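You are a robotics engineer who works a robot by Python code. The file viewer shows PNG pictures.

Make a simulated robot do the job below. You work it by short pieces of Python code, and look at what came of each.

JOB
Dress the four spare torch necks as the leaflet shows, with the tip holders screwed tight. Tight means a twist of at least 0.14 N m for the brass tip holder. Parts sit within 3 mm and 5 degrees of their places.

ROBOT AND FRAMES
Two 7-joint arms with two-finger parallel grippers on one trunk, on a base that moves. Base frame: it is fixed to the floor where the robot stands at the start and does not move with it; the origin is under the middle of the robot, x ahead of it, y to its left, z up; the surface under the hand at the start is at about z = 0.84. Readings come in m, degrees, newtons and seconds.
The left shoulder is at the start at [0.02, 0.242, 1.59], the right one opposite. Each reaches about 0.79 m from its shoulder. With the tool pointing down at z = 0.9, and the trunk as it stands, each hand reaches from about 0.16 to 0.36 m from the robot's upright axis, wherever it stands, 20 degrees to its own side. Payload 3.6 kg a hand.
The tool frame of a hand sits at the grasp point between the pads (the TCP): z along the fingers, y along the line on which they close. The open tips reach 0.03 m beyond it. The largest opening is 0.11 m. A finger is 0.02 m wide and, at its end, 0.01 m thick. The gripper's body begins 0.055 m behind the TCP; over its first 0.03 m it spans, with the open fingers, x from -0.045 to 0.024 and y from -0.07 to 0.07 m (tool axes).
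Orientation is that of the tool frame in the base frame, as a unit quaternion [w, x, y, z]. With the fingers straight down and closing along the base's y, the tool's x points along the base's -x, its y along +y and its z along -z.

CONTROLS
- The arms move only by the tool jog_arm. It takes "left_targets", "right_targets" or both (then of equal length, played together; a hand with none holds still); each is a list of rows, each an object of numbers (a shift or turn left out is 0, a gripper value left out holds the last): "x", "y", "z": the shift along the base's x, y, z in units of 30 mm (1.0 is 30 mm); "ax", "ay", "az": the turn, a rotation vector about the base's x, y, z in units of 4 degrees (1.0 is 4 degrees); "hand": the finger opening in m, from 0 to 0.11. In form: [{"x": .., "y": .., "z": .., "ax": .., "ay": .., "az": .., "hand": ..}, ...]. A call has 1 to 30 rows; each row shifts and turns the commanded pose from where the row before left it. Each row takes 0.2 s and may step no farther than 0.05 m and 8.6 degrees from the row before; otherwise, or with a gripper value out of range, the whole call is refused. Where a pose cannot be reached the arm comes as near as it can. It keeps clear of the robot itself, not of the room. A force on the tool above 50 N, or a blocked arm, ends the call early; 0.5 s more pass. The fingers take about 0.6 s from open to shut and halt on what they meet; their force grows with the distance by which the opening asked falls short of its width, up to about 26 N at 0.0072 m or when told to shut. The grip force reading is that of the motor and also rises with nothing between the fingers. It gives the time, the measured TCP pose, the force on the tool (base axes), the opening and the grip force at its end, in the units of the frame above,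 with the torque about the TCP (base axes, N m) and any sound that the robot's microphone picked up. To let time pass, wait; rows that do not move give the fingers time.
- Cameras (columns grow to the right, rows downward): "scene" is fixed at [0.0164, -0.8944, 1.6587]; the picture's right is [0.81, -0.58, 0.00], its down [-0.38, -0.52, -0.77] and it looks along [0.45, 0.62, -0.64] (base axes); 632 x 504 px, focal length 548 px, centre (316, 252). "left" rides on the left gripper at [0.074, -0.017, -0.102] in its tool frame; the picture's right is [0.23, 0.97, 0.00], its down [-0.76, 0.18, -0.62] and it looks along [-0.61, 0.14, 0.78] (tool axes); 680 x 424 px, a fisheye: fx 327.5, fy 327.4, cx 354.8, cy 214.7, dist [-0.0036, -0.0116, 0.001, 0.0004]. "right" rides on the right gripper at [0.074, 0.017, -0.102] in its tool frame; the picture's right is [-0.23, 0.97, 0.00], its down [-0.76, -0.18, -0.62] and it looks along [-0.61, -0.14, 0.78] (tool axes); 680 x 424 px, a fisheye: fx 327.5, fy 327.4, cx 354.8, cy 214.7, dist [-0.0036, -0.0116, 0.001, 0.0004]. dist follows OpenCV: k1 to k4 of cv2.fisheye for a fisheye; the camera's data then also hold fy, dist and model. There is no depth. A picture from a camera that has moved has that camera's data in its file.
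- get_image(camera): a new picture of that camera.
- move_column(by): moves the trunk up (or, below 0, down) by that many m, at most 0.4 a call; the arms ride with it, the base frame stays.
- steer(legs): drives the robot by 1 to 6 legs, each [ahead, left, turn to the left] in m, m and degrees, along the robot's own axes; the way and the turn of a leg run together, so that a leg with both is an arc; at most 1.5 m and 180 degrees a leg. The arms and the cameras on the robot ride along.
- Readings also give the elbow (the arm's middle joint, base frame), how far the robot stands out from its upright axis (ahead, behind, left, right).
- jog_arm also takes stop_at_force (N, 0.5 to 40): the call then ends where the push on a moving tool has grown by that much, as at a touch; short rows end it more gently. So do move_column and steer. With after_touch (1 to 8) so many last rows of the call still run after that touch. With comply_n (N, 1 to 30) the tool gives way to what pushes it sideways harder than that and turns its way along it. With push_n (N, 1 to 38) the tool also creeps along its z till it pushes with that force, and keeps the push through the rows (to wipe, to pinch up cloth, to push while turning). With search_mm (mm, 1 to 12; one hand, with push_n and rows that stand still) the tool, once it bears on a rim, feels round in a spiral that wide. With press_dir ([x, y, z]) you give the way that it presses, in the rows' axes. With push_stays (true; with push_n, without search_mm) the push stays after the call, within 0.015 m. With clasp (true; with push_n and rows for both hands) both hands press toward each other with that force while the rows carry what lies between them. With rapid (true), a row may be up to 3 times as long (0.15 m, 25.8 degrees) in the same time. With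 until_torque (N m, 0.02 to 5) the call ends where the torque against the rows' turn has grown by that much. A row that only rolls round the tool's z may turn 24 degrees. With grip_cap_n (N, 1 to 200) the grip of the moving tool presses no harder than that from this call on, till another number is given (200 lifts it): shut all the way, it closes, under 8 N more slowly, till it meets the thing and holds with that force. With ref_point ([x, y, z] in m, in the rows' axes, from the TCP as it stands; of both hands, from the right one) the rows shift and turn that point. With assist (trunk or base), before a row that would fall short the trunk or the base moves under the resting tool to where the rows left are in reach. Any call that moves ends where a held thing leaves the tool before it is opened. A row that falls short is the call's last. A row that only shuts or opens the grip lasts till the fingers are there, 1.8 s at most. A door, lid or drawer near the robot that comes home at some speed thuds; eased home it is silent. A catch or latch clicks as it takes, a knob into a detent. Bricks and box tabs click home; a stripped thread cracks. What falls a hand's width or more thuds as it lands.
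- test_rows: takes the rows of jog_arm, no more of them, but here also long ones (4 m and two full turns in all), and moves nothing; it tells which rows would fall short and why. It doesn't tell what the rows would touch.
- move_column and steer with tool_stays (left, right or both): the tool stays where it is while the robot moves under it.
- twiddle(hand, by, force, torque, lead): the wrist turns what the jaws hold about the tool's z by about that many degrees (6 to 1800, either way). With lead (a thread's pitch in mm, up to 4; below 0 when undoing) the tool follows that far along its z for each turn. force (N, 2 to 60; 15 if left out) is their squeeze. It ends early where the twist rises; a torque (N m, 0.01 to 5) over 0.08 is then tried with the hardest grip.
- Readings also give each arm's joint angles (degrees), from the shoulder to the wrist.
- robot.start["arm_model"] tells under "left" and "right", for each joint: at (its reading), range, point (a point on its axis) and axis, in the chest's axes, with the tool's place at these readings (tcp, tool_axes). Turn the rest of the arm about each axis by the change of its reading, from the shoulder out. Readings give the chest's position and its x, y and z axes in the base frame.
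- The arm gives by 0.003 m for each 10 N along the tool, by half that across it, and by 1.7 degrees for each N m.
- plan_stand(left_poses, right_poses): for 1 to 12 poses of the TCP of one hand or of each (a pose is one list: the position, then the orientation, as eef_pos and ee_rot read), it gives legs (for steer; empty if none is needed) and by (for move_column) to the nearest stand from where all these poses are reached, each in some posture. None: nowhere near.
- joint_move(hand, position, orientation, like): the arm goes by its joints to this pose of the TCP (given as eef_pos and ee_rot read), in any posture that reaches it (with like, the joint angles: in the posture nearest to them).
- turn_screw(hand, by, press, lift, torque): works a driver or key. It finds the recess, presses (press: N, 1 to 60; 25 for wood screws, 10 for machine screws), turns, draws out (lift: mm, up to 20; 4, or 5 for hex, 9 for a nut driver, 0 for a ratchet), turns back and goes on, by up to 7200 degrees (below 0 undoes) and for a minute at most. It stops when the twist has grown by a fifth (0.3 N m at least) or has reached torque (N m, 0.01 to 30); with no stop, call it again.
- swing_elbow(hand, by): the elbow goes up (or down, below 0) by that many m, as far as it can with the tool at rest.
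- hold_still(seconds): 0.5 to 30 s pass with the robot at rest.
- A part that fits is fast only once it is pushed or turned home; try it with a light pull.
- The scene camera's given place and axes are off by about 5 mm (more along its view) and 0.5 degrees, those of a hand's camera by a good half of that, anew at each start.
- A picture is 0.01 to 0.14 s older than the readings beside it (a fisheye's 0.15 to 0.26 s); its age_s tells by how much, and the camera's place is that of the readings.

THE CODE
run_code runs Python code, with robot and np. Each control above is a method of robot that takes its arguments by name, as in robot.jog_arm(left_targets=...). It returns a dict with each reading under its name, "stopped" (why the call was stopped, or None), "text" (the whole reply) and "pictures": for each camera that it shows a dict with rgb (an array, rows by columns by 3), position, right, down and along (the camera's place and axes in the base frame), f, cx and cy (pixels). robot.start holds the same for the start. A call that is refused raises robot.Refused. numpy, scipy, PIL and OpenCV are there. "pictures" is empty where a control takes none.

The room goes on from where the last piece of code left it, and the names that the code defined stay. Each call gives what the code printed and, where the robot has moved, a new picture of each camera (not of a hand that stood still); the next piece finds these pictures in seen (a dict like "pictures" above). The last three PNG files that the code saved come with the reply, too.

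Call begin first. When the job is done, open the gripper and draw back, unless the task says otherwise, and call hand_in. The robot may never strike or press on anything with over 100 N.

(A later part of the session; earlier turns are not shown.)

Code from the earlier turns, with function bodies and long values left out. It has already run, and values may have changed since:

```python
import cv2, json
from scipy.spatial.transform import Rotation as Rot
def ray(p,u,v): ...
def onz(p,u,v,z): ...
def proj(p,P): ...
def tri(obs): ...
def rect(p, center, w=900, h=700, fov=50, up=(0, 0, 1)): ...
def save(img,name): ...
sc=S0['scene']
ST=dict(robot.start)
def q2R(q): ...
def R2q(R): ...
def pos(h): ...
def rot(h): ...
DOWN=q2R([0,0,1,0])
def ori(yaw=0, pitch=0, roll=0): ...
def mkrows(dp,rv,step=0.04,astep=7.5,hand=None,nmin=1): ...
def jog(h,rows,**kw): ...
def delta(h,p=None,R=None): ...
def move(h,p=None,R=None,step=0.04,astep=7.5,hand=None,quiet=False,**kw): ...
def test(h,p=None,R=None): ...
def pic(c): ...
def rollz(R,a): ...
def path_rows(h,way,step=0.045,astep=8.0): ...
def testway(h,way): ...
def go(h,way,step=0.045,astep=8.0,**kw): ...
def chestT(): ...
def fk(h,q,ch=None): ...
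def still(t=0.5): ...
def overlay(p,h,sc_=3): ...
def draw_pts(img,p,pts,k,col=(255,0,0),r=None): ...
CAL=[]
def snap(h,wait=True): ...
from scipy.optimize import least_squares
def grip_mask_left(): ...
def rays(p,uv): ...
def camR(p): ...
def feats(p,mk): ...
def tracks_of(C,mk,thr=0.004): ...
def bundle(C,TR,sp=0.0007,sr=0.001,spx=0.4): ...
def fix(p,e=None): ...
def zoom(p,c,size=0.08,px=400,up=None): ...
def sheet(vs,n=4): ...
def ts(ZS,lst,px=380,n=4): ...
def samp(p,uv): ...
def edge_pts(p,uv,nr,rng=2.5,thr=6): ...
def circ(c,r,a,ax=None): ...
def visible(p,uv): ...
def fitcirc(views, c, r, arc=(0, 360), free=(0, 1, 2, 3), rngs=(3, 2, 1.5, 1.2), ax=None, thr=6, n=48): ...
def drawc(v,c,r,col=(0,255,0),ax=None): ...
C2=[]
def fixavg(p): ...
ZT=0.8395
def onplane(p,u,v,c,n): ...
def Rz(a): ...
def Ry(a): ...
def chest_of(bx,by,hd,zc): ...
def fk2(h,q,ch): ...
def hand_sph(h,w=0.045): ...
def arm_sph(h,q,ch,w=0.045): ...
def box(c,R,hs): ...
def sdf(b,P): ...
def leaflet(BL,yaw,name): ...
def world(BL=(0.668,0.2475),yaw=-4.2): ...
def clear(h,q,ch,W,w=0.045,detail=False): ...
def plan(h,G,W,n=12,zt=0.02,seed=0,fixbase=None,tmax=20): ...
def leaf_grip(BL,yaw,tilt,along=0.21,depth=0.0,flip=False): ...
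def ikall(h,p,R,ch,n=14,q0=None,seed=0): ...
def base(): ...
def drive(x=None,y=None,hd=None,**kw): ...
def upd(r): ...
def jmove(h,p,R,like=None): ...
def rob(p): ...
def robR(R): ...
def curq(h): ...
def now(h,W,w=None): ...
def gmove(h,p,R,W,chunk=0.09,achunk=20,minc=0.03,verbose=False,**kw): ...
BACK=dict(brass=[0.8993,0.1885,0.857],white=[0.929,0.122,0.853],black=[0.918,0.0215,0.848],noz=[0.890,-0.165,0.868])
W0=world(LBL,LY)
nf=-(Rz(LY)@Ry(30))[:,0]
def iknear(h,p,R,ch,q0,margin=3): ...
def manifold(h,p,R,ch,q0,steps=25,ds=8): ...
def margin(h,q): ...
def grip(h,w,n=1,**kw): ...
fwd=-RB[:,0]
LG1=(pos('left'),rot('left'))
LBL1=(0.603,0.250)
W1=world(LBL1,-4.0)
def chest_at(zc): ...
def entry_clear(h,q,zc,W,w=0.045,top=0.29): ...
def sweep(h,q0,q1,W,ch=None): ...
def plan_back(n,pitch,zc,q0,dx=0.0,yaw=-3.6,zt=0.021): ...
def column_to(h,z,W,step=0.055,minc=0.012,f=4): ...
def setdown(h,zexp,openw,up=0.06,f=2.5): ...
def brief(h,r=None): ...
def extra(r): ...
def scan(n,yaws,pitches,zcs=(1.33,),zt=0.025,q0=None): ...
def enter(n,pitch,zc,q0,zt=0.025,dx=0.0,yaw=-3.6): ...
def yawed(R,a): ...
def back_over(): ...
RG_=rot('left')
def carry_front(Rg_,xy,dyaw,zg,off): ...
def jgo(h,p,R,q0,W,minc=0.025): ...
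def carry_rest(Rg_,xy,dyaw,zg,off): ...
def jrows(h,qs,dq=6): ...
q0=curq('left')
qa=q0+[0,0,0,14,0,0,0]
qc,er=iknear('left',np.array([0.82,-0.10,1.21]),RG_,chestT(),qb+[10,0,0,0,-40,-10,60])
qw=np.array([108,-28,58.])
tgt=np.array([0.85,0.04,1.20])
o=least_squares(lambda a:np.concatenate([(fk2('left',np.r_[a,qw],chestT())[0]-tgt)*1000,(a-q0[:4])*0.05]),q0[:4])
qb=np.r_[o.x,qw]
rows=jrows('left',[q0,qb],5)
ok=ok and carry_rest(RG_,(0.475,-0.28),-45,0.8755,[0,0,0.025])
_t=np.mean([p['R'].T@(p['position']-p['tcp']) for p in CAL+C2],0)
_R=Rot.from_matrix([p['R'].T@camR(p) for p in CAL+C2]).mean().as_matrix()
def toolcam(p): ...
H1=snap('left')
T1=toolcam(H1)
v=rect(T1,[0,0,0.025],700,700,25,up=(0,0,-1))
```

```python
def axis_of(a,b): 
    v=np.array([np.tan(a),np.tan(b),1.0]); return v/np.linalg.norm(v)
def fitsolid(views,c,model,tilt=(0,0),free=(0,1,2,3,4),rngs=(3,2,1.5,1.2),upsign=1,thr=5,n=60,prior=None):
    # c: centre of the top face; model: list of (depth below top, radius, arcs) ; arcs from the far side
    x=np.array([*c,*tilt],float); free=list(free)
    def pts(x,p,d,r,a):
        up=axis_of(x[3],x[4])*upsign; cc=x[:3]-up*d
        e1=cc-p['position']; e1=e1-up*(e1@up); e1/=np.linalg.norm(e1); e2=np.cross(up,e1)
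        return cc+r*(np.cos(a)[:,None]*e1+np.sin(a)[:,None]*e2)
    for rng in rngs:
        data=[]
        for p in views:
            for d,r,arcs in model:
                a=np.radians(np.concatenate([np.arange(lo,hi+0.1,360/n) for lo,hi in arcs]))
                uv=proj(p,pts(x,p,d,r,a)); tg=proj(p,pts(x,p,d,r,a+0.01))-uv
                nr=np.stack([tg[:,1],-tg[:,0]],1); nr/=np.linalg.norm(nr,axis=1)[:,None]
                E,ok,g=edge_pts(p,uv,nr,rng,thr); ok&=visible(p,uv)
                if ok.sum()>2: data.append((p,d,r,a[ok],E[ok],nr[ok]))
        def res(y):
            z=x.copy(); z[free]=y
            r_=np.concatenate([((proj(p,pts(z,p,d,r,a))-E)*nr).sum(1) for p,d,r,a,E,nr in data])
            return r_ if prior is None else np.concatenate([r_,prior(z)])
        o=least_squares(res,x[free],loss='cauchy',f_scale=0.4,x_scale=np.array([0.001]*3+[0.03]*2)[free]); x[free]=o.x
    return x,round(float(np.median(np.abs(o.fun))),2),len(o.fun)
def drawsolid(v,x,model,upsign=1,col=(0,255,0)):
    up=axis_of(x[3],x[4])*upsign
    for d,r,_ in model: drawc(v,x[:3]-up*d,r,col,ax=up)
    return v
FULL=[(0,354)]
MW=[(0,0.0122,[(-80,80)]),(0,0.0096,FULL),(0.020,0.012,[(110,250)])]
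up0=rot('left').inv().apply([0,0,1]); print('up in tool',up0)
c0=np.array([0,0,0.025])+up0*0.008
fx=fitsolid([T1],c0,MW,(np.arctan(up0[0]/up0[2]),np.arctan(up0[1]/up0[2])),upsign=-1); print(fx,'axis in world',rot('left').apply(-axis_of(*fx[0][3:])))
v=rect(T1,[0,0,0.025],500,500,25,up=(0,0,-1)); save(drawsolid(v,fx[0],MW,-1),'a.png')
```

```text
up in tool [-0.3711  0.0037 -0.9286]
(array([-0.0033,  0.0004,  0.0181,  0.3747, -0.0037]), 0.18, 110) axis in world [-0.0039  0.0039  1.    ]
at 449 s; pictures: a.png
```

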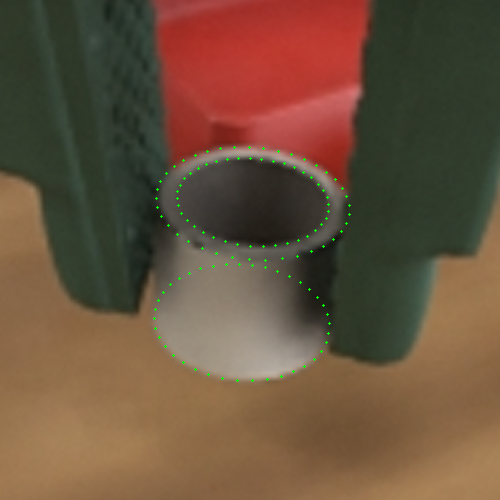

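```python
ok=setdown('left',0.8755,0.042)
if ok:
    ok=back_over(); upd(robot.swing_elbow(hand='left',by=1.54-ST['left_elbow'][2])); now('left',W1)
    ok=ok and gmove('left',[0.85,-0.04,1.22],ori(-3.6,18),W1,chunk=0.06,achunk=15,minc=0.03)
    BACK['brass']=[0.8994,0.189,0.855]
    scan('brass',(-25,-3.6),(8,12,16),zcs=(1.33,),q0=[-20,88,-80,60,50,28,104])
```

```text
>> stopped in row 8 (left hand): touch
left pos [ 0.4694 -0.2732  0.875 ] z [ 0.248 -0.276 -0.929] yaw -48.6 F [-0.1, -0.1, 0.3] T [0.03, -0.03, -0.04] w 0.0236 g 10.3 t 452.3
left pos [ 0.4701 -0.2743  0.9344] z [ 0.248 -0.276 -0.929] yaw -48.6 F [0.4, -0.2, 0.5] T [0.0, -0.02, 0.01] w 0.0421 g 0.1 t 455.1
left pos [ 0.6998 -0.1776  1.2193] z [ 0.198 -0.05  -0.979] yaw -15.2 F [-0.2, 0.9, -0.6] T [-0.01, 0.01, 0.03] w 0.0421 g 0.1 t 461.9
  q [  -7.2   11.3   28.6  112.    51.3 -126.2   80.9] elbow [0.4906, 0.0546, 1.3326] chest z 1.6354 clear (np.float64(0.0966), 'Lboard', 8)
  q [-11.6  73.4 -22.1 111.8  69.7 -79.8 118.7] elbow [0.7091, 0.0861, 1.537] chest z 1.6372 clear (np.float64(0.0976), 'Lboard', 8)
left pos [ 0.8519 -0.0395  1.2197] z [ 0.304 -0.019 -0.953] yaw -3.6 F [-0.4, 0.5, 0.2] T [0.0, 0.02, -0.05] w 0.0421 g 0.1 t 467.9
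  q [-29.4 102.8 -40.7  96.3  57.5 -23.3 123.4] elbow [0.7309, 0.0519, 1.6689] chest z 1.6369 clear (np.float64(0.0747), 'wall', 38)
1.33 -25 8 (np.float64(0.0115), 'wall', 38) [-23.  88. -83.  57.  37.  38.  91.] (np.float64(0.0109), 'Lboard', 46, np.float64(0.12))
1.33 -25 12 (np.float64(0.0177), 'wall', 38) [-24.  88. -83.  60.  51.  37.  79.] (np.float64(0.0033), 'Lboard', 46, np.float64(0.12))
1.33 -25 16 (np.float64(0.0163), 'Lboard', 55) [  -1.   88. -109.   63.   65.   39.   67.] (np.float64(-0.0041), 'Lboard', 46, np.float64(0.14))
1.33 -3.6 8 (np.float64(0.0266), 'Lrib01', 46) [-21.  89. -82.  60.  36.  32. 116.] (np.float64(0.0111), 'Lboard', 46, np.float64(0.12))
1.33 -3.6 12 (np.float64(0.0162), 'Lrib01', 46) [-22.  90. -82.  65.  52.  28. 103.] (np.float64(0.003), 'Lboard', 46, np.float64(0.12))
1.33 -3.6 16 (np.float64(0.0066), 'Lrib01', 46) [-23.  91. -83.  68.  70.  27.  86.] (np.float64(-0.0049), 'Lboard', 46, np.float64(0.14))
at 468 s; pictures: scene, right, left
```

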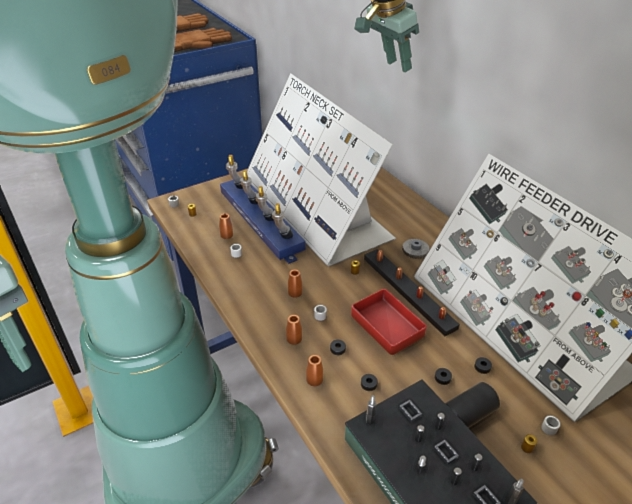

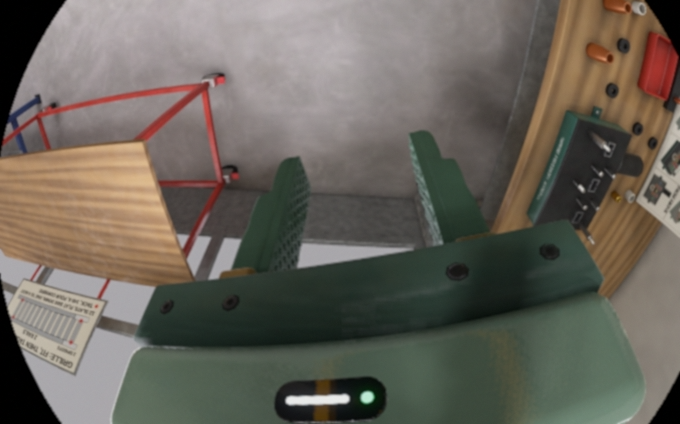

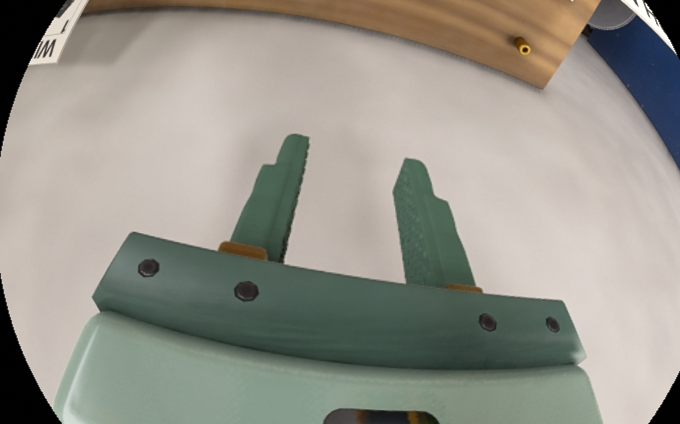

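```python
GB=enter('brass',7,1.34,[0,89,-100,60,36,32,116],dx=0.007)
if GB:
    ok=column_to('left',0.915,W1,step=0.05)
    N1=fixavg(snap('left'))
    f2=fitcirc([N1],[0.8993,0.1885,ZT+0.026],0.0043,free=(0,1)); print(f2)
```

```text
brass grasp [0.8964 0.1892 0.8798] [  -2.   87. -102.   57.   33.   34.  119.] (np.float64(0.0293), 'Lrib01', 46) 
 entry [0.9034 0.1892 1.1767] [   0.   86. -103.   55.   24.   33.  128.] 0.0 (np.float64(0.0205), 'Lboard', 46, np.float64(0.08)) 
 sweep ((np.float64(0.0213), 'wall', 14), np.float64(0.033), np.float64(1.177))
[   2.   94. -105.   70.   34.   26.  118.] ((np.float64(0.0455), 'wall', 14), np.float64(0.023), np.float64(1.195))
left pos [0.8723 0.1889 1.1971] z [ 0.126 -0.006 -0.992] yaw -3.7 F [0.8, -0.3, -0.3] T [-0.02, 0.0, 0.01] w 0.0421 g 0.1 t 469.9
  q [-4.8, 94.1, -98.1, 70.2, 35.8, 25.9, 116.9] elbow [0.7235, 0.1027, 1.6308]
  q [ -4.8  94.1 -98.1  70.2  35.8  25.9 116.9] elbow [0.7235, 0.1027, 1.6308] chest z 1.6369 clear (np.float64(0.0538), 'wall', 38)
  q [ -5.6  90.4 -96.8  62.8  28.7  28.8 123.4] elbow [0.7228, 0.102, 1.6113] chest z 1.6369 clear (np.float64(0.0381), 'wall', 38)
  q [ -5.4  86.1 -97.1  53.6  22.3  34.3 128.3] elbow [0.7192, 0.1047, 1.5884] chest z 1.6369 clear (np.float64(0.022), 'wall', 14)
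left pos [0.9039 0.1898 1.1769] z [ 0.115 -0.016 -0.993] yaw -3.6 F [-0.7, -0.4, 1.1] T [0.01, -0.02, 0.03] w 0.0421 g 0.0 t 472.2
  q [ -5.4  86.1 -97.1  53.6  22.3  34.3 128.3] elbow [0.7192, 0.1047, 1.5884] chest z 1.6369 clear (np.float64(0.022), 'wall', 14)
   [0.9049 0.1889 1.1273] [-13.8  86.1 -87.5  53.7  20.6  33.7 129.3] (np.float64(0.022), 'wall', 14) [0.2, 0.0, 0.3] 1.5869
   [0.9045 0.1885 1.0758] [-19.9  86.  -80.5  53.6  19.2  33.4 130. ] (np.float64(0.0225), 'wall', 38) [-0.3, 0.0, -0.4] 1.539
   [0.9047 0.1901 1.0272] [-24.3  86.1 -75.8  53.7  18.9  33.5 130. ] (np.float64(0.0217), 'wall', 38) [-0.2, -0.4, -0.6] 1.4863
   [0.905  0.1896 0.9766] [-26.4  86.  -73.4  53.7  19.4  33.7 129.3] (np.float64(0.023), 'wall', 38) [-0.1, 0.3, 0.5] 1.4357
   [0.904  0.1885 0.9263] [-24.7  85.6 -75.3  53.3  20.9  34.1 127.9] (np.float64(0.0227), 'wall', 38) [-0.1, -0.3, 0.3] 1.3881
   [0.9047 0.1896 0.9149] [-25.7  85.3 -74.   52.8  20.5  34.4 128. ] (np.float64(0.0227), 'wall', 38) [-0.2, -0.7, -0.3] 1.3757
(array([0.8994, 0.189 , 0.8655, 0.0043]), 0.17522020474202718, 34)
at 493 s; pictures: scene, right, left
```

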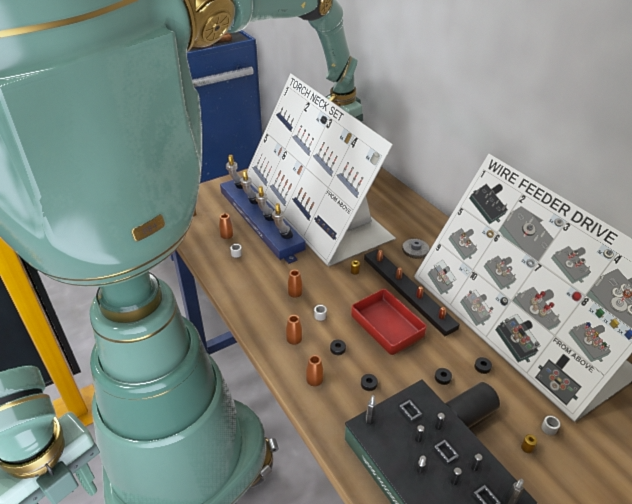

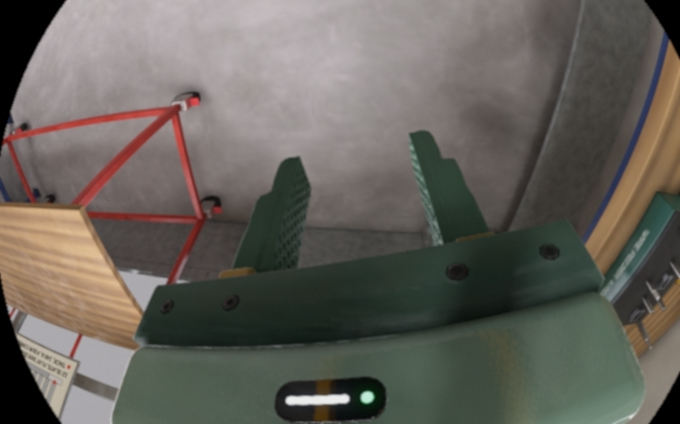

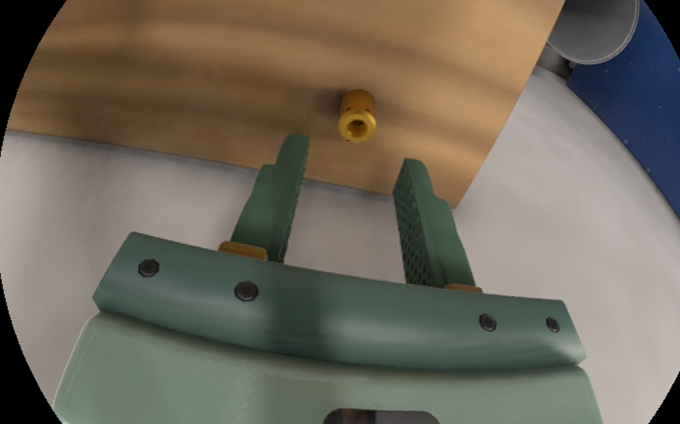

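```python
move('left',[0.8970,0.1892,0.912],None,step=0.004,stop_at_force=3)
ok=column_to('left',0.878,W1,step=0.035)
grip('left',0.0,grip_cap_n=18); still(0.5); brief('left'); ZG=pos('left')[2]; RG_=rot('left')
jog('left',mkrows([0,0,0.008],[0,0,0],0.004)+mkrows([0.007,0,0.004],[0,0,0],0.004)); brief('left'); now('left',W1)
if 0.015<ST['left_grip_width']<0.02:
    ok=column_to('left',pos('left')[2]+1.64-ST['chest position'][2],W1,step=0.075)
    q0=curq('left'); qw=np.array([45,-28,125.]); tgt=np.array([0.83,-0.01,1.20])
    o=least_squares(lambda a:np.concatenate([(fk2('left',np.r_[a,qw],chestT())[0]-tgt)*1000,(a-q0[:4])*0.05]),q0[:4]); qb=np.r_[o.x,qw]
    print(qb.round(),fk2('left',qb,chestT())[1][:,2],sweep('left',q0,qb,W1))
```

```text
left pos [0.8957 0.1889 0.912 ] z [ 0.119 -0.014 -0.993] yaw -3.7 F [-0.2, 0.1, -0.4] T [0.0, 0.0, 0.0] w 0.0421 g 0.2 t 494.1
   [0.8955 0.19   0.8782] [-28.9  86.1 -71.6  55.7  25.5  33.1 123.9] (np.float64(0.0286), 'Lrib01', 46) [0.0, 0.4, -0.2] 1.3395
left pos [0.8954 0.1897 0.8783] z [ 0.117 -0.012 -0.993] yaw -3.7 F [-1.0, 0.8, 0.6] T [-0.01, -0.03, -0.02] w 0.0179 g 15.9 t 499.1
left pos [0.904  0.1887 0.8904] z [ 0.117 -0.012 -0.993] yaw -3.7 F [-0.3, 0.7, 0.2] T [-0.04, 0.01, 0.0] w 0.0179 g 15.4 t 500.4
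  q [-29.5  87.6 -72.   55.7  25.1  34.9 124.4] elbow [0.7227, 0.0928, 1.2976] chest z 1.3395 clear (np.float64(0.0237), 'wall', 14)
   [0.9046 0.1882 0.9666] [-29.1  88.2 -72.2  56.3  22.8  33.9 126.9] (np.float64(0.0224), 'wall', 38) [0.1, -0.3, -1.0] 1.4149
   [0.903  0.1886 1.0395] [-26.3  88.7 -75.3  56.9  22.1  33.4 127.8] (np.float64(0.0223), 'wall', 38) [-0.2, -0.1, -0.9] 1.4877
   [0.9029 0.1888 1.1145] [-24.6  88.3 -76.8  56.4  21.   33.3 128.8] (np.float64(0.0224), 'wall', 38) [-0.4, 0.2, -0.6] 1.5646
   [0.9037 0.1893 1.1887] [-26.   88.4 -75.2  56.6  20.8  33.2 129. ] (np.float64(0.0225), 'wall', 14) [-0.1, -0.3, -0.5] 1.6396
[-11.  98. -59.  99.  45. -28. 125.] [ 0.3173 -0.0062 -0.9483] ((np.float64(0.0225), 'wall', 14), np.float64(0.025), np.float64(1.172))
at 522 s; pictures: scene, right, left
```

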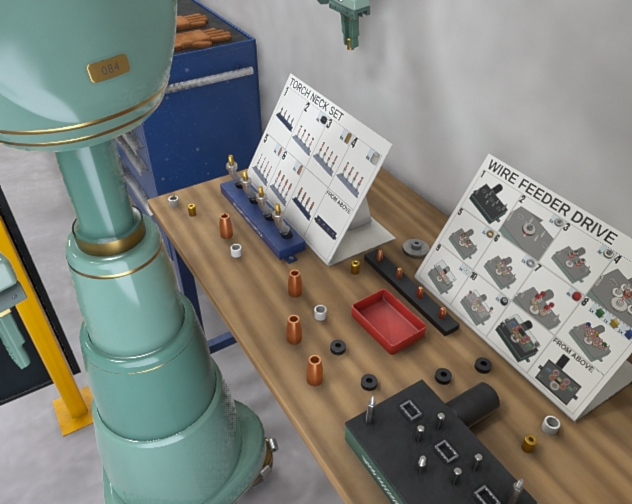

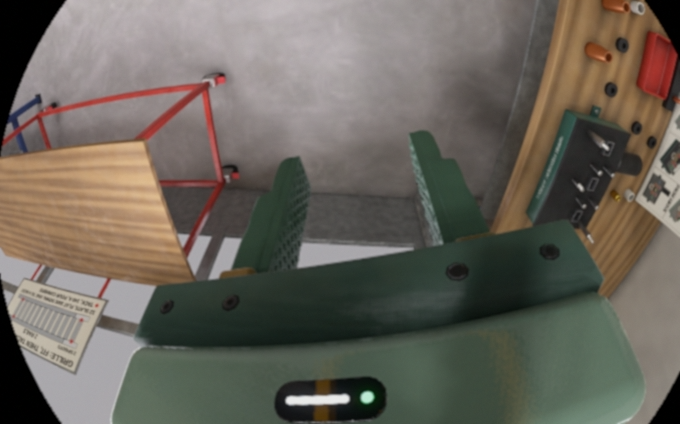

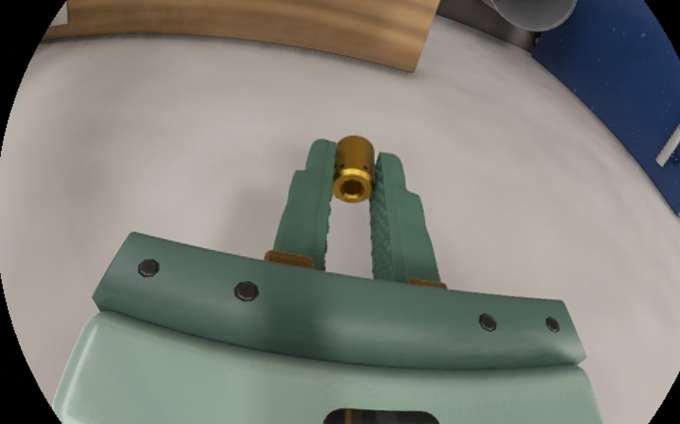

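```python
rows=jrows('left',[q0,qb],5); print(len(rows),robot.test_rows(left_targets=rows)['text'])
r=jog('left',rows,stop_at_force=5); brief('left'); now('left',W1)
ok=not r['stopped'] and carry_rest(RG_,(0.54,-0.25),-45,0.878,[0,0,0.025])
```

```text
13 every row is in reach
left pos [ 0.8285 -0.0077  1.1994] z [ 0.315 -0.003 -0.949] yaw -12.3 F [-0.4, -0.6, -0.8] T [-0.01, 0.0, 0.0] w 0.0179 g 15.8 t 530.9
  q [-16.9  98.5 -55.2  98.8  43.7 -27.  126.8] elbow [0.7261, 0.0747, 1.655] chest z 1.6396 clear (np.float64(0.0906), 'wall', 38)
left pos [ 0.7216 -0.1807  1.2024] z [ 0.113 -0.039 -0.993] yaw -16.9 F [-0.9, 0.9, -1.1] T [-0.02, 0.0, 0.0] w 0.0179 g 15.8 t 535.5
  q [ -0.1  76.  -35.8 102.4  76.4 -69.1 106.1] elbow [0.7171, 0.0715, 1.5481] chest z 1.6396 clear (np.float64(0.0787), 'Lboard', 8)
left pos [ 0.5369 -0.2482  1.1404] z [ 0.075 -0.091 -0.993] yaw -48.9 F [0.3, -0.1, 0.4] T [-0.01, 0.0, -0.03] w 0.0179 g 15.9 t 539.0
  q [ 11.5  48.4 -50.1 104.7  58.7 -86.9  99.4] elbow [0.646, 0.0081, 1.4251] chest z 1.6406 clear (np.float64(0.1572), 'Lboard', 38)
  q [  6.9  45.3 -43.2 104.2  57.  -89.1  96.3] elbow [0.6343, 0.0245, 1.2626] chest z 1.4928 clear (np.float64(0.0873), 'Lboard', 38)
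   [ 0.537  -0.2475  0.9126] [  3.3  42.8 -37.3 105.4  55.9 -92.1  94.3] (np.float64(0.0568), 'Lboard', 40) [0.3, 0.1, -0.4] 1.4149
at 547 s; pictures: scene, right, left
```

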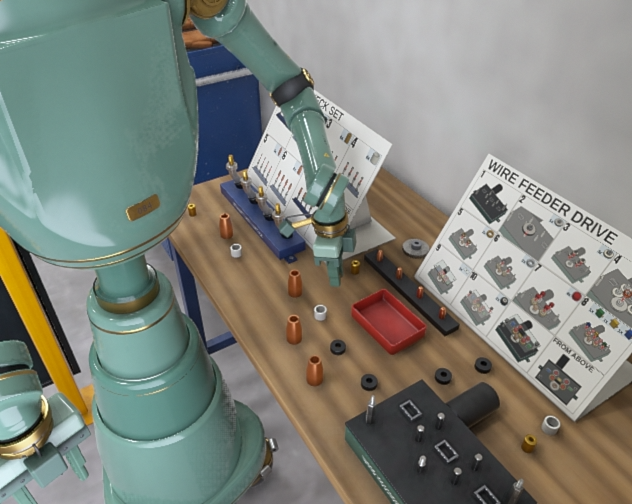

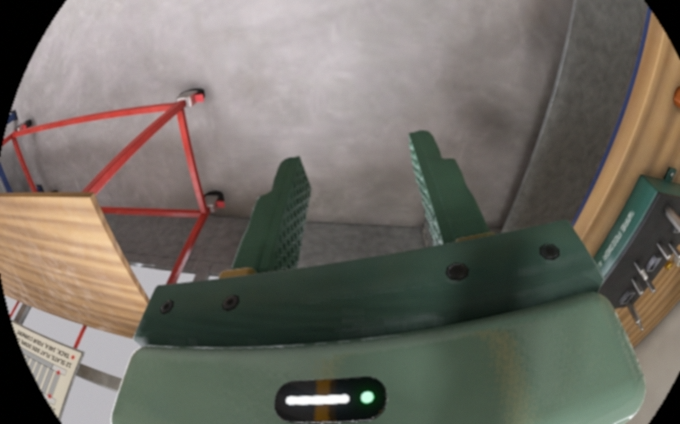

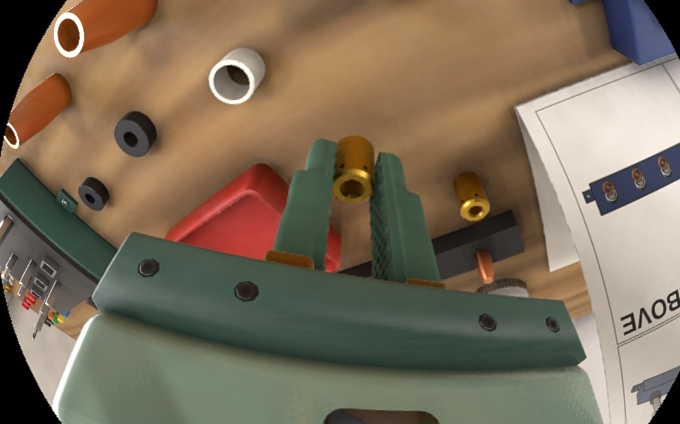

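```python
ok=setdown('left',0.878,0.04)
upd(robot.move_column(by=0.06)); 
ok=ok and gmove('left',[0.56,-0.22,1.20],ori(-60,5),W1,chunk=0.08,minc=0.03)
print(ST['chest position'])
pg1,Rg1=leaf_grip(LBL1,-4.0,-35,depth=0.002); print(pg1,LG1[0])
way=[([0.72,-0.10,1.25],ori(-80,8)),([0.79,0.08,1.22],ori(-85,5))]
ok=ok and gmove('left',*way[0],W1,chunk=0.08,minc=0.03,verbose=True)
ok=ok and gmove('left',*way[1],W1,chunk=0.08,minc=0.03,verbose=True)
```

```text
>> stopped in row 8 (left hand): touch
left pos [ 0.5376 -0.2478  0.8785] z [ 0.075 -0.091 -0.993] yaw -48.9 F [-0.1, 0.1, 0.3] T [-0.03, 0.0, 0.03] w 0.0179 g 15.9 t 550.7
left pos [ 0.5382 -0.2487  0.9389] z [ 0.075 -0.091 -0.993] yaw -48.9 F [0.0, 0.4, 0.3] T [0.02, 0.01, -0.01] w 0.0401 g 0.1 t 553.1
left pos [ 0.5596 -0.2175  1.2007] z [ 0.04  -0.083 -0.996] yaw -60.0 F [-0.3, -0.5, -0.1] T [0.04, -0.03, 0.0] w 0.0401 g 0.1 t 557.6
  q [  14.    70.7  -26.   138.   102.6 -115.6  107.8] elbow [0.7153, 0.0394, 1.3671] chest z 1.4771 clear (np.float64(0.1657), 'Lboard', 7)
[0.1816, -0.0204, 1.4771]
[0.7397 0.0299 1.1023] [0.74   0.0288 1.1013]
  q [ -0.8 105.2 -23.9 138.5  94.6 -69.4  79.1] elbow [0.7231, 0.0617, 1.5467] chest z 1.4749 clear (np.float64(0.1256), 'Lboard', 7)
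  q [ 13.1 120.5 -46.1 135.7  98.4 -49.   49.5] elbow [0.6884, 0.0936, 1.615] chest z 1.4766 clear (np.float64(0.1174), 'Lboard', 8)
  q [ 23.5 127.3 -60.5 129.1 112.7 -44.1  16.1] elbow [0.6628, 0.1305, 1.6353] chest z 1.4766 clear (np.float64(0.1292), 'Lboard', 8)
left pos [ 0.7224 -0.1     1.2516] z [ 0.025 -0.135 -0.991] yaw -79.8 F [0.4, -0.4, 0.2] T [0.01, -0.02, 0.02] w 0.0401 g 0.1 t 560.9
  q [ 23.5 127.3 -60.5 129.1 112.7 -44.1  16.1] elbow [0.6628, 0.1305, 1.6353] chest z 1.4766 clear (np.float64(0.1292), 'Lboard', 8)
  q [ 30.6 131.1 -74.9 126.6 115.8 -41.   -1. ] elbow [0.6466, 0.1625, 1.6388] chest z 1.4766 clear (np.float64(0.1186), 'Lboard', 1)
  q [ 37.7 133.5 -87.3 121.6 120.  -41.1 -17.3] elbow [0.6339, 0.1869, 1.6297] chest z 1.4766 clear (np.float64(0.1055), 'Lboard', 1)
  q [ 45.5 134.9 -97.2 113.2 126.3 -45.4 -33.2] elbow [0.622, 0.2148, 1.6148] chest z 1.4766 clear (np.float64(0.0946), 'wall', 38)
left pos [0.7889 0.0804 1.2187] z [ 0.009 -0.082 -0.997] yaw -85.1 F [0.8, 0.1, -0.8] T [0.01, -0.03, 0.02] w 0.0401 g 0.1 t 564.1
  q [ 45.5 134.9 -97.2 113.2 126.3 -45.4 -33.2] elbow [0.622, 0.2148, 1.6148] chest z 1.4766 clear (np.float64(0.0946), 'wall', 38)
at 564 s; pictures: scene, right, left
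```

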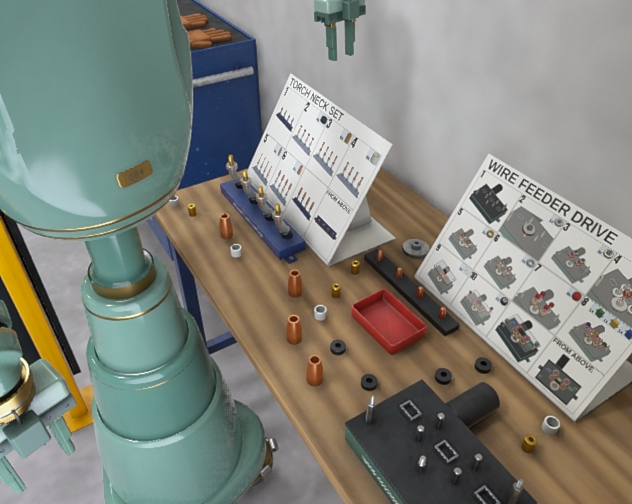

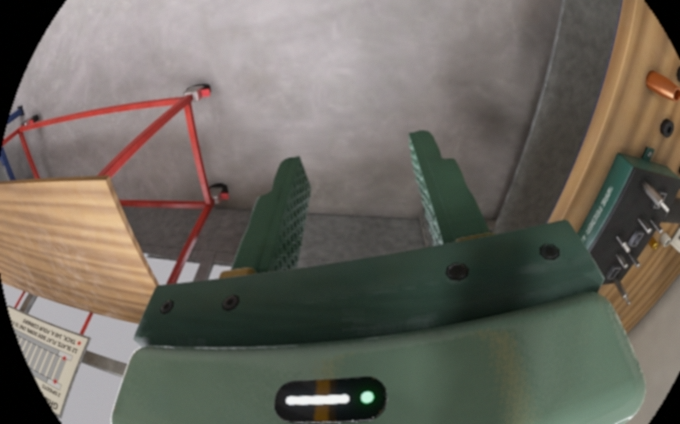

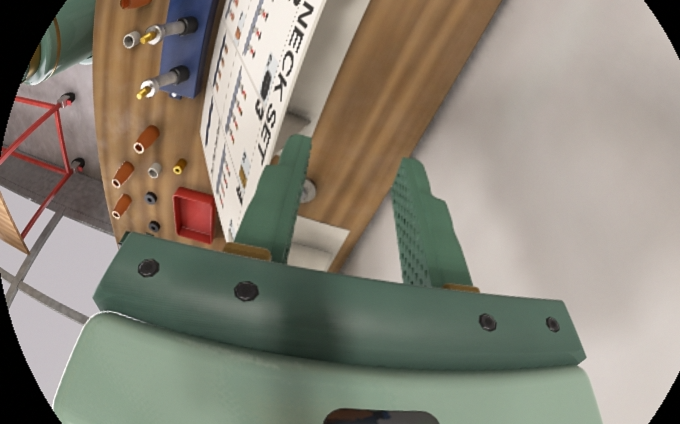

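```python
RL=LG1[1]; zg=RL.apply([0,0,1]); ppre=LG1[0]+[0.0005,0.0005,0]-0.06*zg
q0=curq('left'); q1,er=iknear('left',ppre,RL,chestT(),[114.5,138.5,-120.9,81,151.2,-106.6,-31.9]); print(q1.round(),sweep('left',q0,q1,W1))
grip('left',0.05)
try: ok=jgo('left',ppre,RL,q1,W1)
except Exception as ex: print(ex); ok=False
```

```text
[ 116.  138. -122.   79.  151. -107.  -33.] ((np.float64(0.0377), 'Lboard', 1), np.float64(0.037), np.float64(1.144))
[ 116.  138. -122.   79.  151. -107.  -33.] 0.0 ((np.float64(0.0411), 'Lboard', 1), np.float64(0.037), np.float64(1.144))
left pos [0.7675 0.0606 1.1431] z [-0.461 -0.537 -0.707] yaw -74.6 F [0.0, 1.0, -0.6] T [-0.03, 0.02, 0.0] w 0.0498 g 0.0 t 566.8
  q [113.7, 137.1, -123.3, 79.5, 151.9, -104.2, -34.7] elbow [0.5999, 0.2582, 1.3796]
  q [ 113.7  137.1 -123.3   79.5  151.9 -104.2  -34.7] elbow [0.5999, 0.2582, 1.3796] chest z 1.4775 clear (np.float64(0.041), 'Lboard', 1)
at 567 s; pictures: scene, left
```

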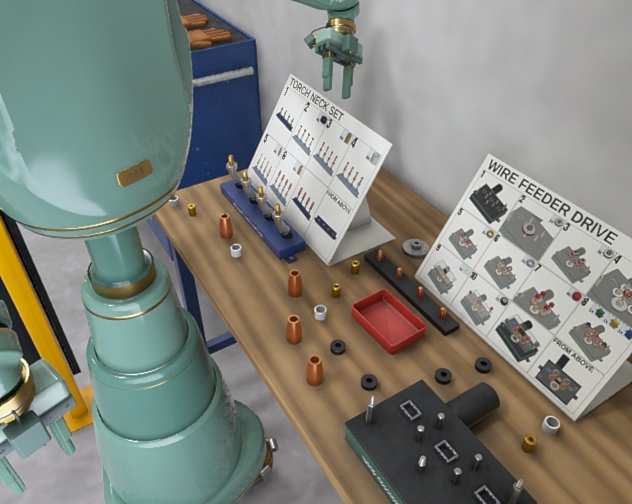

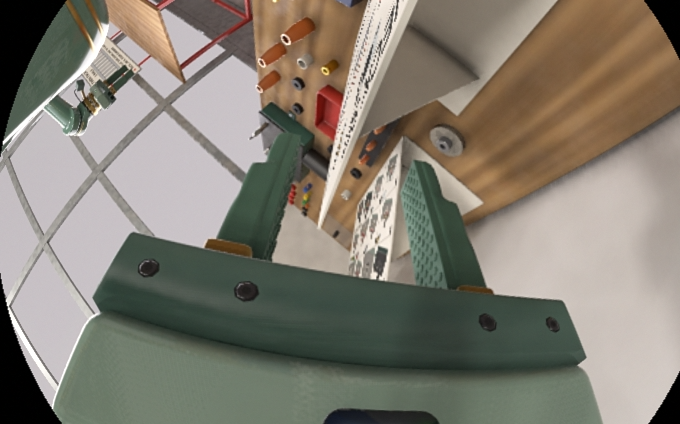

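```python
Wn={k:v for k,v in W1.items() if not k.startswith('L')}
r=move('left',LG1[0]+[0.0005,0.0005,0],RL,step=0.01,stop_at_force=3)
if not r['stopped']:
    grip('left',0.014); grip('left',0.0,grip_cap_n=200); still(0.5); brief('left')
    jog('left',mkrows([0,0,0.002],[0,0,0],0.001)); still(0.5); brief('left')
    r=jog('left',mkrows(-fwd*0.062,[0,0,0],0.003),stop_at_force=4); still(0.5); brief('left'); now('left',Wn)
    jog('left',mkrows([0,0,-0.0025],[0,0,0],0.001)); still(1.0); brief('left')
    grip('left',0.012); grip('left',0.11)
    jog('left',mkrows(0.035*nf,[0,0,0],0.008),stop_at_force=3)
    jog('left',mkrows(-0.06*zg,[0,0,0],0.01),stop_at_force=3); brief('left'); now('left',W0)
A3=pic('scene')
save(sheet([cv2.resize(a['rgb'][50:300,220:470],None,fx=3,fy=3,interpolation=cv2.INTER_CUBIC) for a in(sc,A3)],2),'a.png')
```

```text
left pos [0.7402 0.0304 1.1014] z [-0.454 -0.544 -0.706] yaw -74.7 F [0.3, 1.2, 1.0] T [0.02, -0.02, 0.0] w 0.0498 g 0.0 t 569.6
left pos [0.7404 0.03   1.1016] z [-0.449 -0.543 -0.709] yaw -74.9 F [-0.2, -0.8, 1.8] T [0.14, 0.06, 0.05] w 0.0026 g 25.6 t 571.9
left pos [0.739  0.0302 1.102 ] z [-0.45  -0.547 -0.706] yaw -74.9 F [-0.3, 0.2, -3.2] T [0.0, -0.15, 0.03] w 0.0026 g 25.5 t 573.4
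left pos [0.8019 0.0272 1.1037] z [-0.45  -0.547 -0.706] yaw -74.9 F [-0.1, -0.3, -2.6] T [-0.05, -0.18, -0.01] w 0.0026 g 26.3 t 578.6
  q [ 128.9  131.7 -131.5   66.4  147.4 -106.2  -36. ] elbow [0.631, 0.2106, 1.3412] chest z 1.474 clear (np.float64(0.0227), 'wall', 48)
left pos [0.8023 0.0267 1.1004] z [-0.452 -0.543 -0.708] yaw -74.9 F [0.2, -0.8, -1.6] T [0.1, -0.15, -0.03] w 0.0026 g 26.3 t 580.4
left pos [0.7983 0.0595 1.1627] z [-0.454 -0.544 -0.706] yaw -74.7 F [-0.4, 0.5, 0.1] T [0.01, 0.0, 0.01] w 0.1101 g 0.2 t 586.7
  q [ 115.   132.9 -120.2   73.   155.4 -110.4  -32.2] elbow [0.618, 0.2422, 1.3781] chest z 1.4747 clear (np.float64(0.0282), 'wall', 48)
at 587 s; pictures: scene, left, a.png
```

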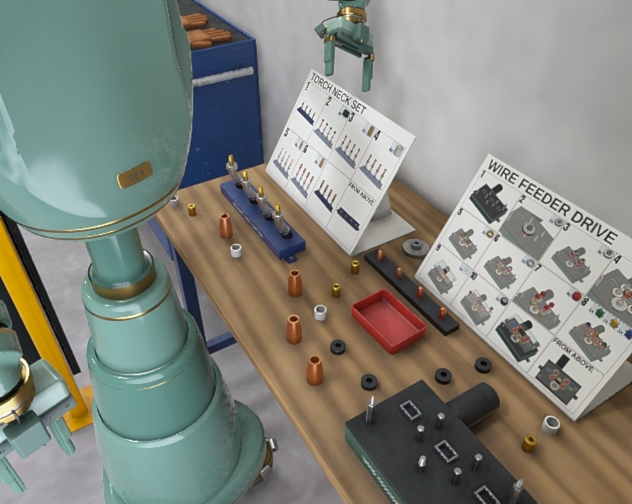

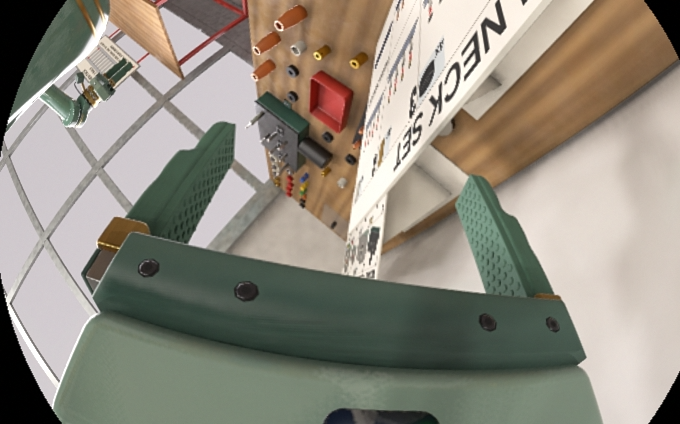

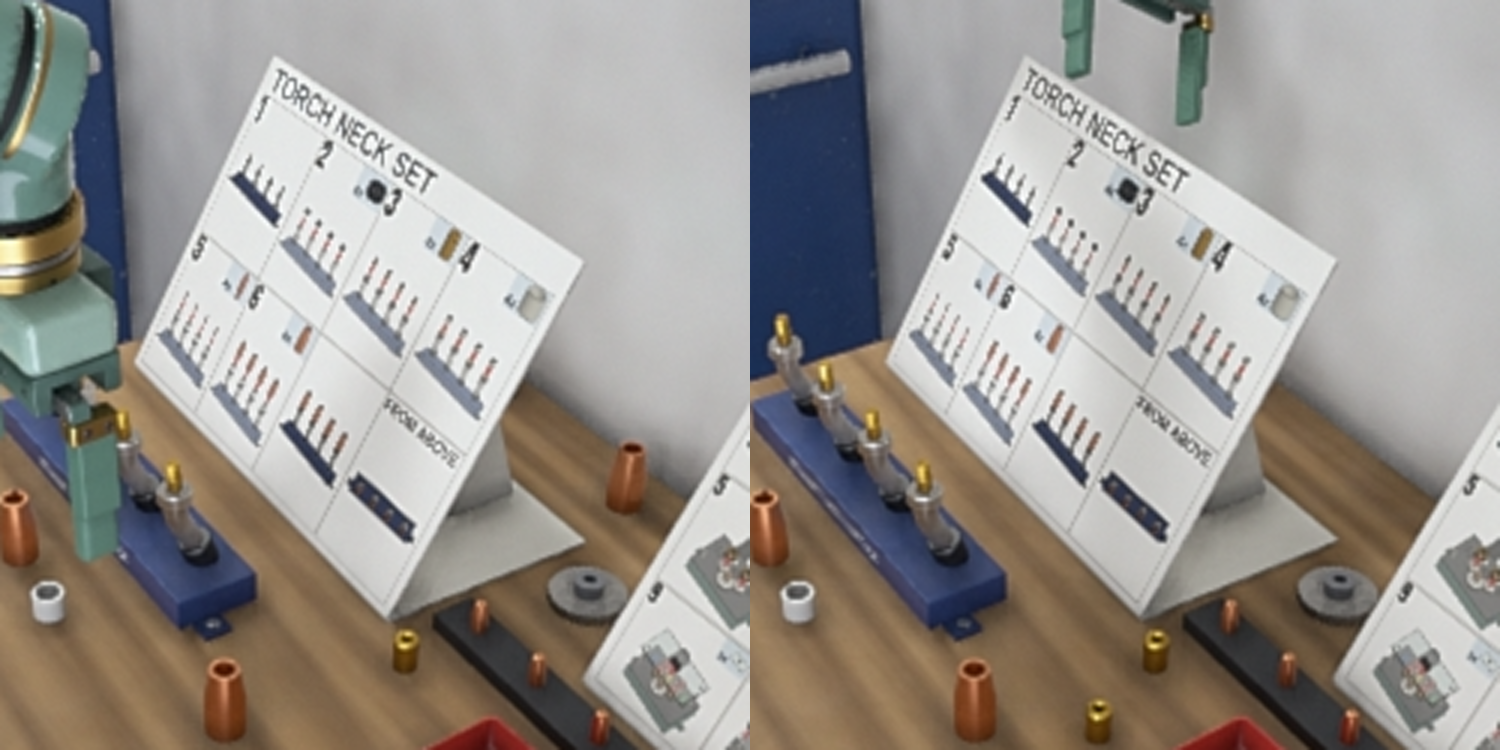

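```python
ok=gmove('left',[0.79,0.08,1.21],ori(-85,3),W0,chunk=0.05,achunk=12,minc=0.02)
ok=ok and gmove('left',[0.72,-0.12,1.24],ori(-80,5),W0,chunk=0.08,minc=0.03)
ok=ok and gmove('left',[0.50,-0.36,1.16],ori(-76,0),W0,chunk=0.08,minc=0.03)
print(ST['right_joint angles'],ST['right_eef_pos'])
try: jmove('right',rob([0.27,-0.27,1.10]),robR(DOWN),[-5,14,-7,115,75,-140,73])
except Exception as ex: print(ex)
```

```text
left pos [0.7921 0.0808 1.2075] z [ 0.004 -0.058 -0.998] yaw -85.2 F [-0.1, -0.6, -0.3] T [0.03, -0.03, 0.04] w 0.1101 g 0.0 t 590.2
  q [  97.8  141.  -104.8  111.8  112.   -96.1   -8. ] elbow [0.5794, 0.2867, 1.4372] chest z 1.4744 clear (np.float64(0.0901), 'wall', 38)
left pos [ 0.7181 -0.117   1.2409] z [ 0.013 -0.081 -0.997] yaw -79.8 F [0.3, -1.0, -0.5] T [0.03, 0.01, -0.02] w 0.1101 g 0.1 t 593.9
  q [ 91.6 113.3 -99.2 127.  112.4 -94.6  39. ] elbow [0.685, 0.1842, 1.4664] chest z 1.4715 clear (np.float64(0.1179), 'Lboard', 8)
left pos [ 0.5013 -0.3636  1.1591] z [ 0.007 -0.001 -1.   ] yaw -76.1 F [0.4, 0.2, -0.5] T [-0.01, 0.01, 0.01] w 0.1101 g 0.0 t 599.9
  q [  80.6   47.4 -101.7  105.2  103.5  -87.9   86.3] elbow [0.6796, -0.1527, 1.4334] chest z 1.4811 clear (np.float64(0.2072), 'wall', 66)
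[40.0, 59.4, -65.5, 105.9, 88.4, -92.1, 72.0] [-0.0451, -0.4487, 1.0819]
right pos [-0.017  -0.3457  1.1003] z [-0.002  0.001 -1.   ] yaw -76.3 F [-0.1, 0.0, 0.0] T [0.03, -0.02, -0.01] w 0.0502 g 0.1 t 601.7
  q [-2.7, 37.5, -18.4, 128.1, 87.6, -136.9, 88.5] elbow [-0.2228, -0.1532, 1.2288]
at 602 s; pictures: scene, right, left
```

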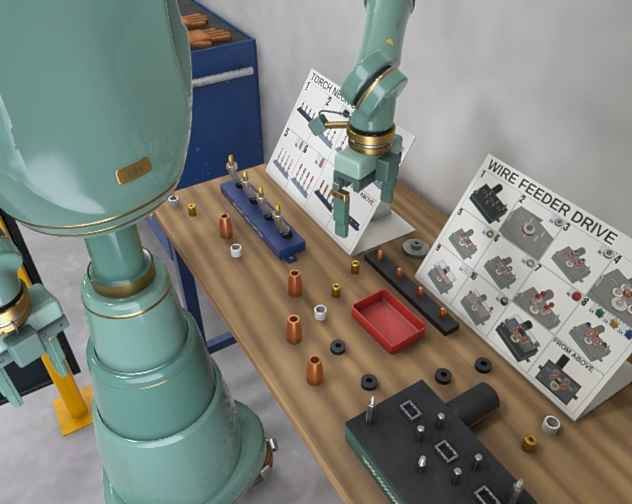

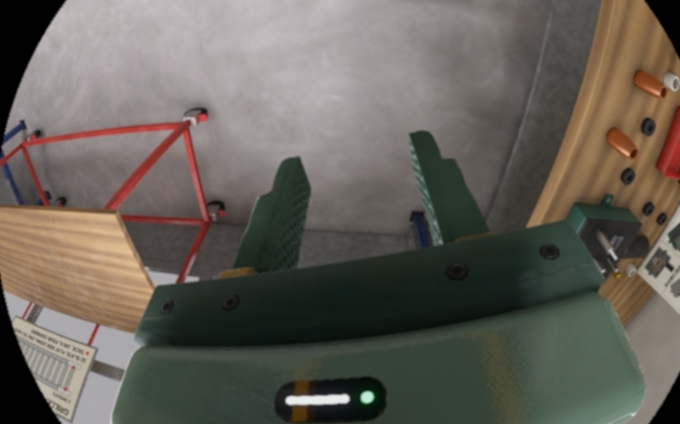

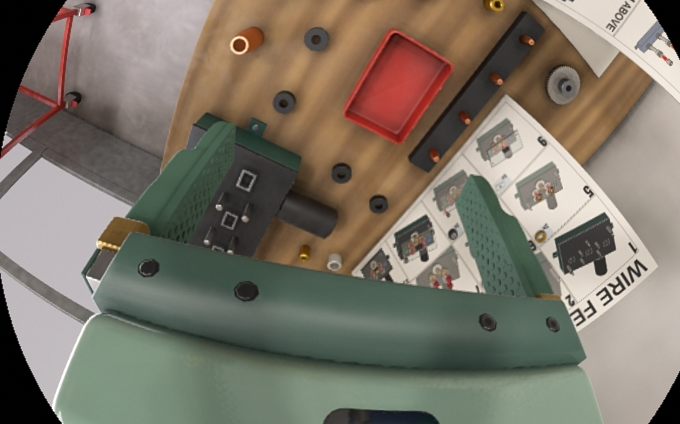

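```python
zc=ST['chest position'][2]
testway('right',[(rob([0.20,-0.33,zc-0.55]),robR(DOWN)),(rob([0.10,-0.34,zc-0.70]),robR(DOWN))])
go('right',[(rob([0.20,-0.33,zc-0.55]),robR(DOWN)),(rob([0.10,-0.34,zc-0.70]),robR(DOWN))]); print(ST['right_joint angles'],ST['right_elbow'])
drive(0.125,-0.21)
drive(hd=-20); brief('left'); brief('right'); now('left',W0)
```

```text
every row is in reach
right pos [-0.1243 -0.1963  0.7809] z [ 0.003 -0.002 -1.   ] yaw -75.8 F [0.5, 0.9, 0.2] T [-0.02, 0.0, 0.0] w 0.0502 g 0.0 t 604.2
[-23.2, 26.9, -21.4, 72.1, 33.8, -47.9, 26.8] [-0.1951, -0.0385, 1.2081]
base [0.1267, -0.2114, -76.3] None [0.464, 0.324, 0.524, 0.444] chest [0.1259, -0.2117, 1.4761]
base [0.1257, -0.2098, -20.6] None [0.465, 0.289, 0.523, 0.444] chest [0.1277, -0.2101, 1.476]
left pos [ 0.5898 -0.1394  1.1587] z [ 0.011  0.004 -1.   ] yaw -20.3 F [-0.1, 0.5, 0.8] T [0.03, 0.01, -0.01] w 0.1101 g 0.0 t 609.4
right pos [ 0.1017 -0.5632  0.7834] z [ 0.002 -0.002 -1.   ] yaw -19.8 F [0.0, 0.2, 0.4] T [0.02, -0.01, -0.01] w 0.0502 g 0.0 t 609.4
  q [  81.2   47.7 -101.5  106.1  104.   -88.4   86.8] elbow [0.5201, 0.1313, 1.4343] chest z 1.476 clear (np.float64(0.1323), 'Lrib12', 7)
at 609 s; pictures: scene, right, left
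```

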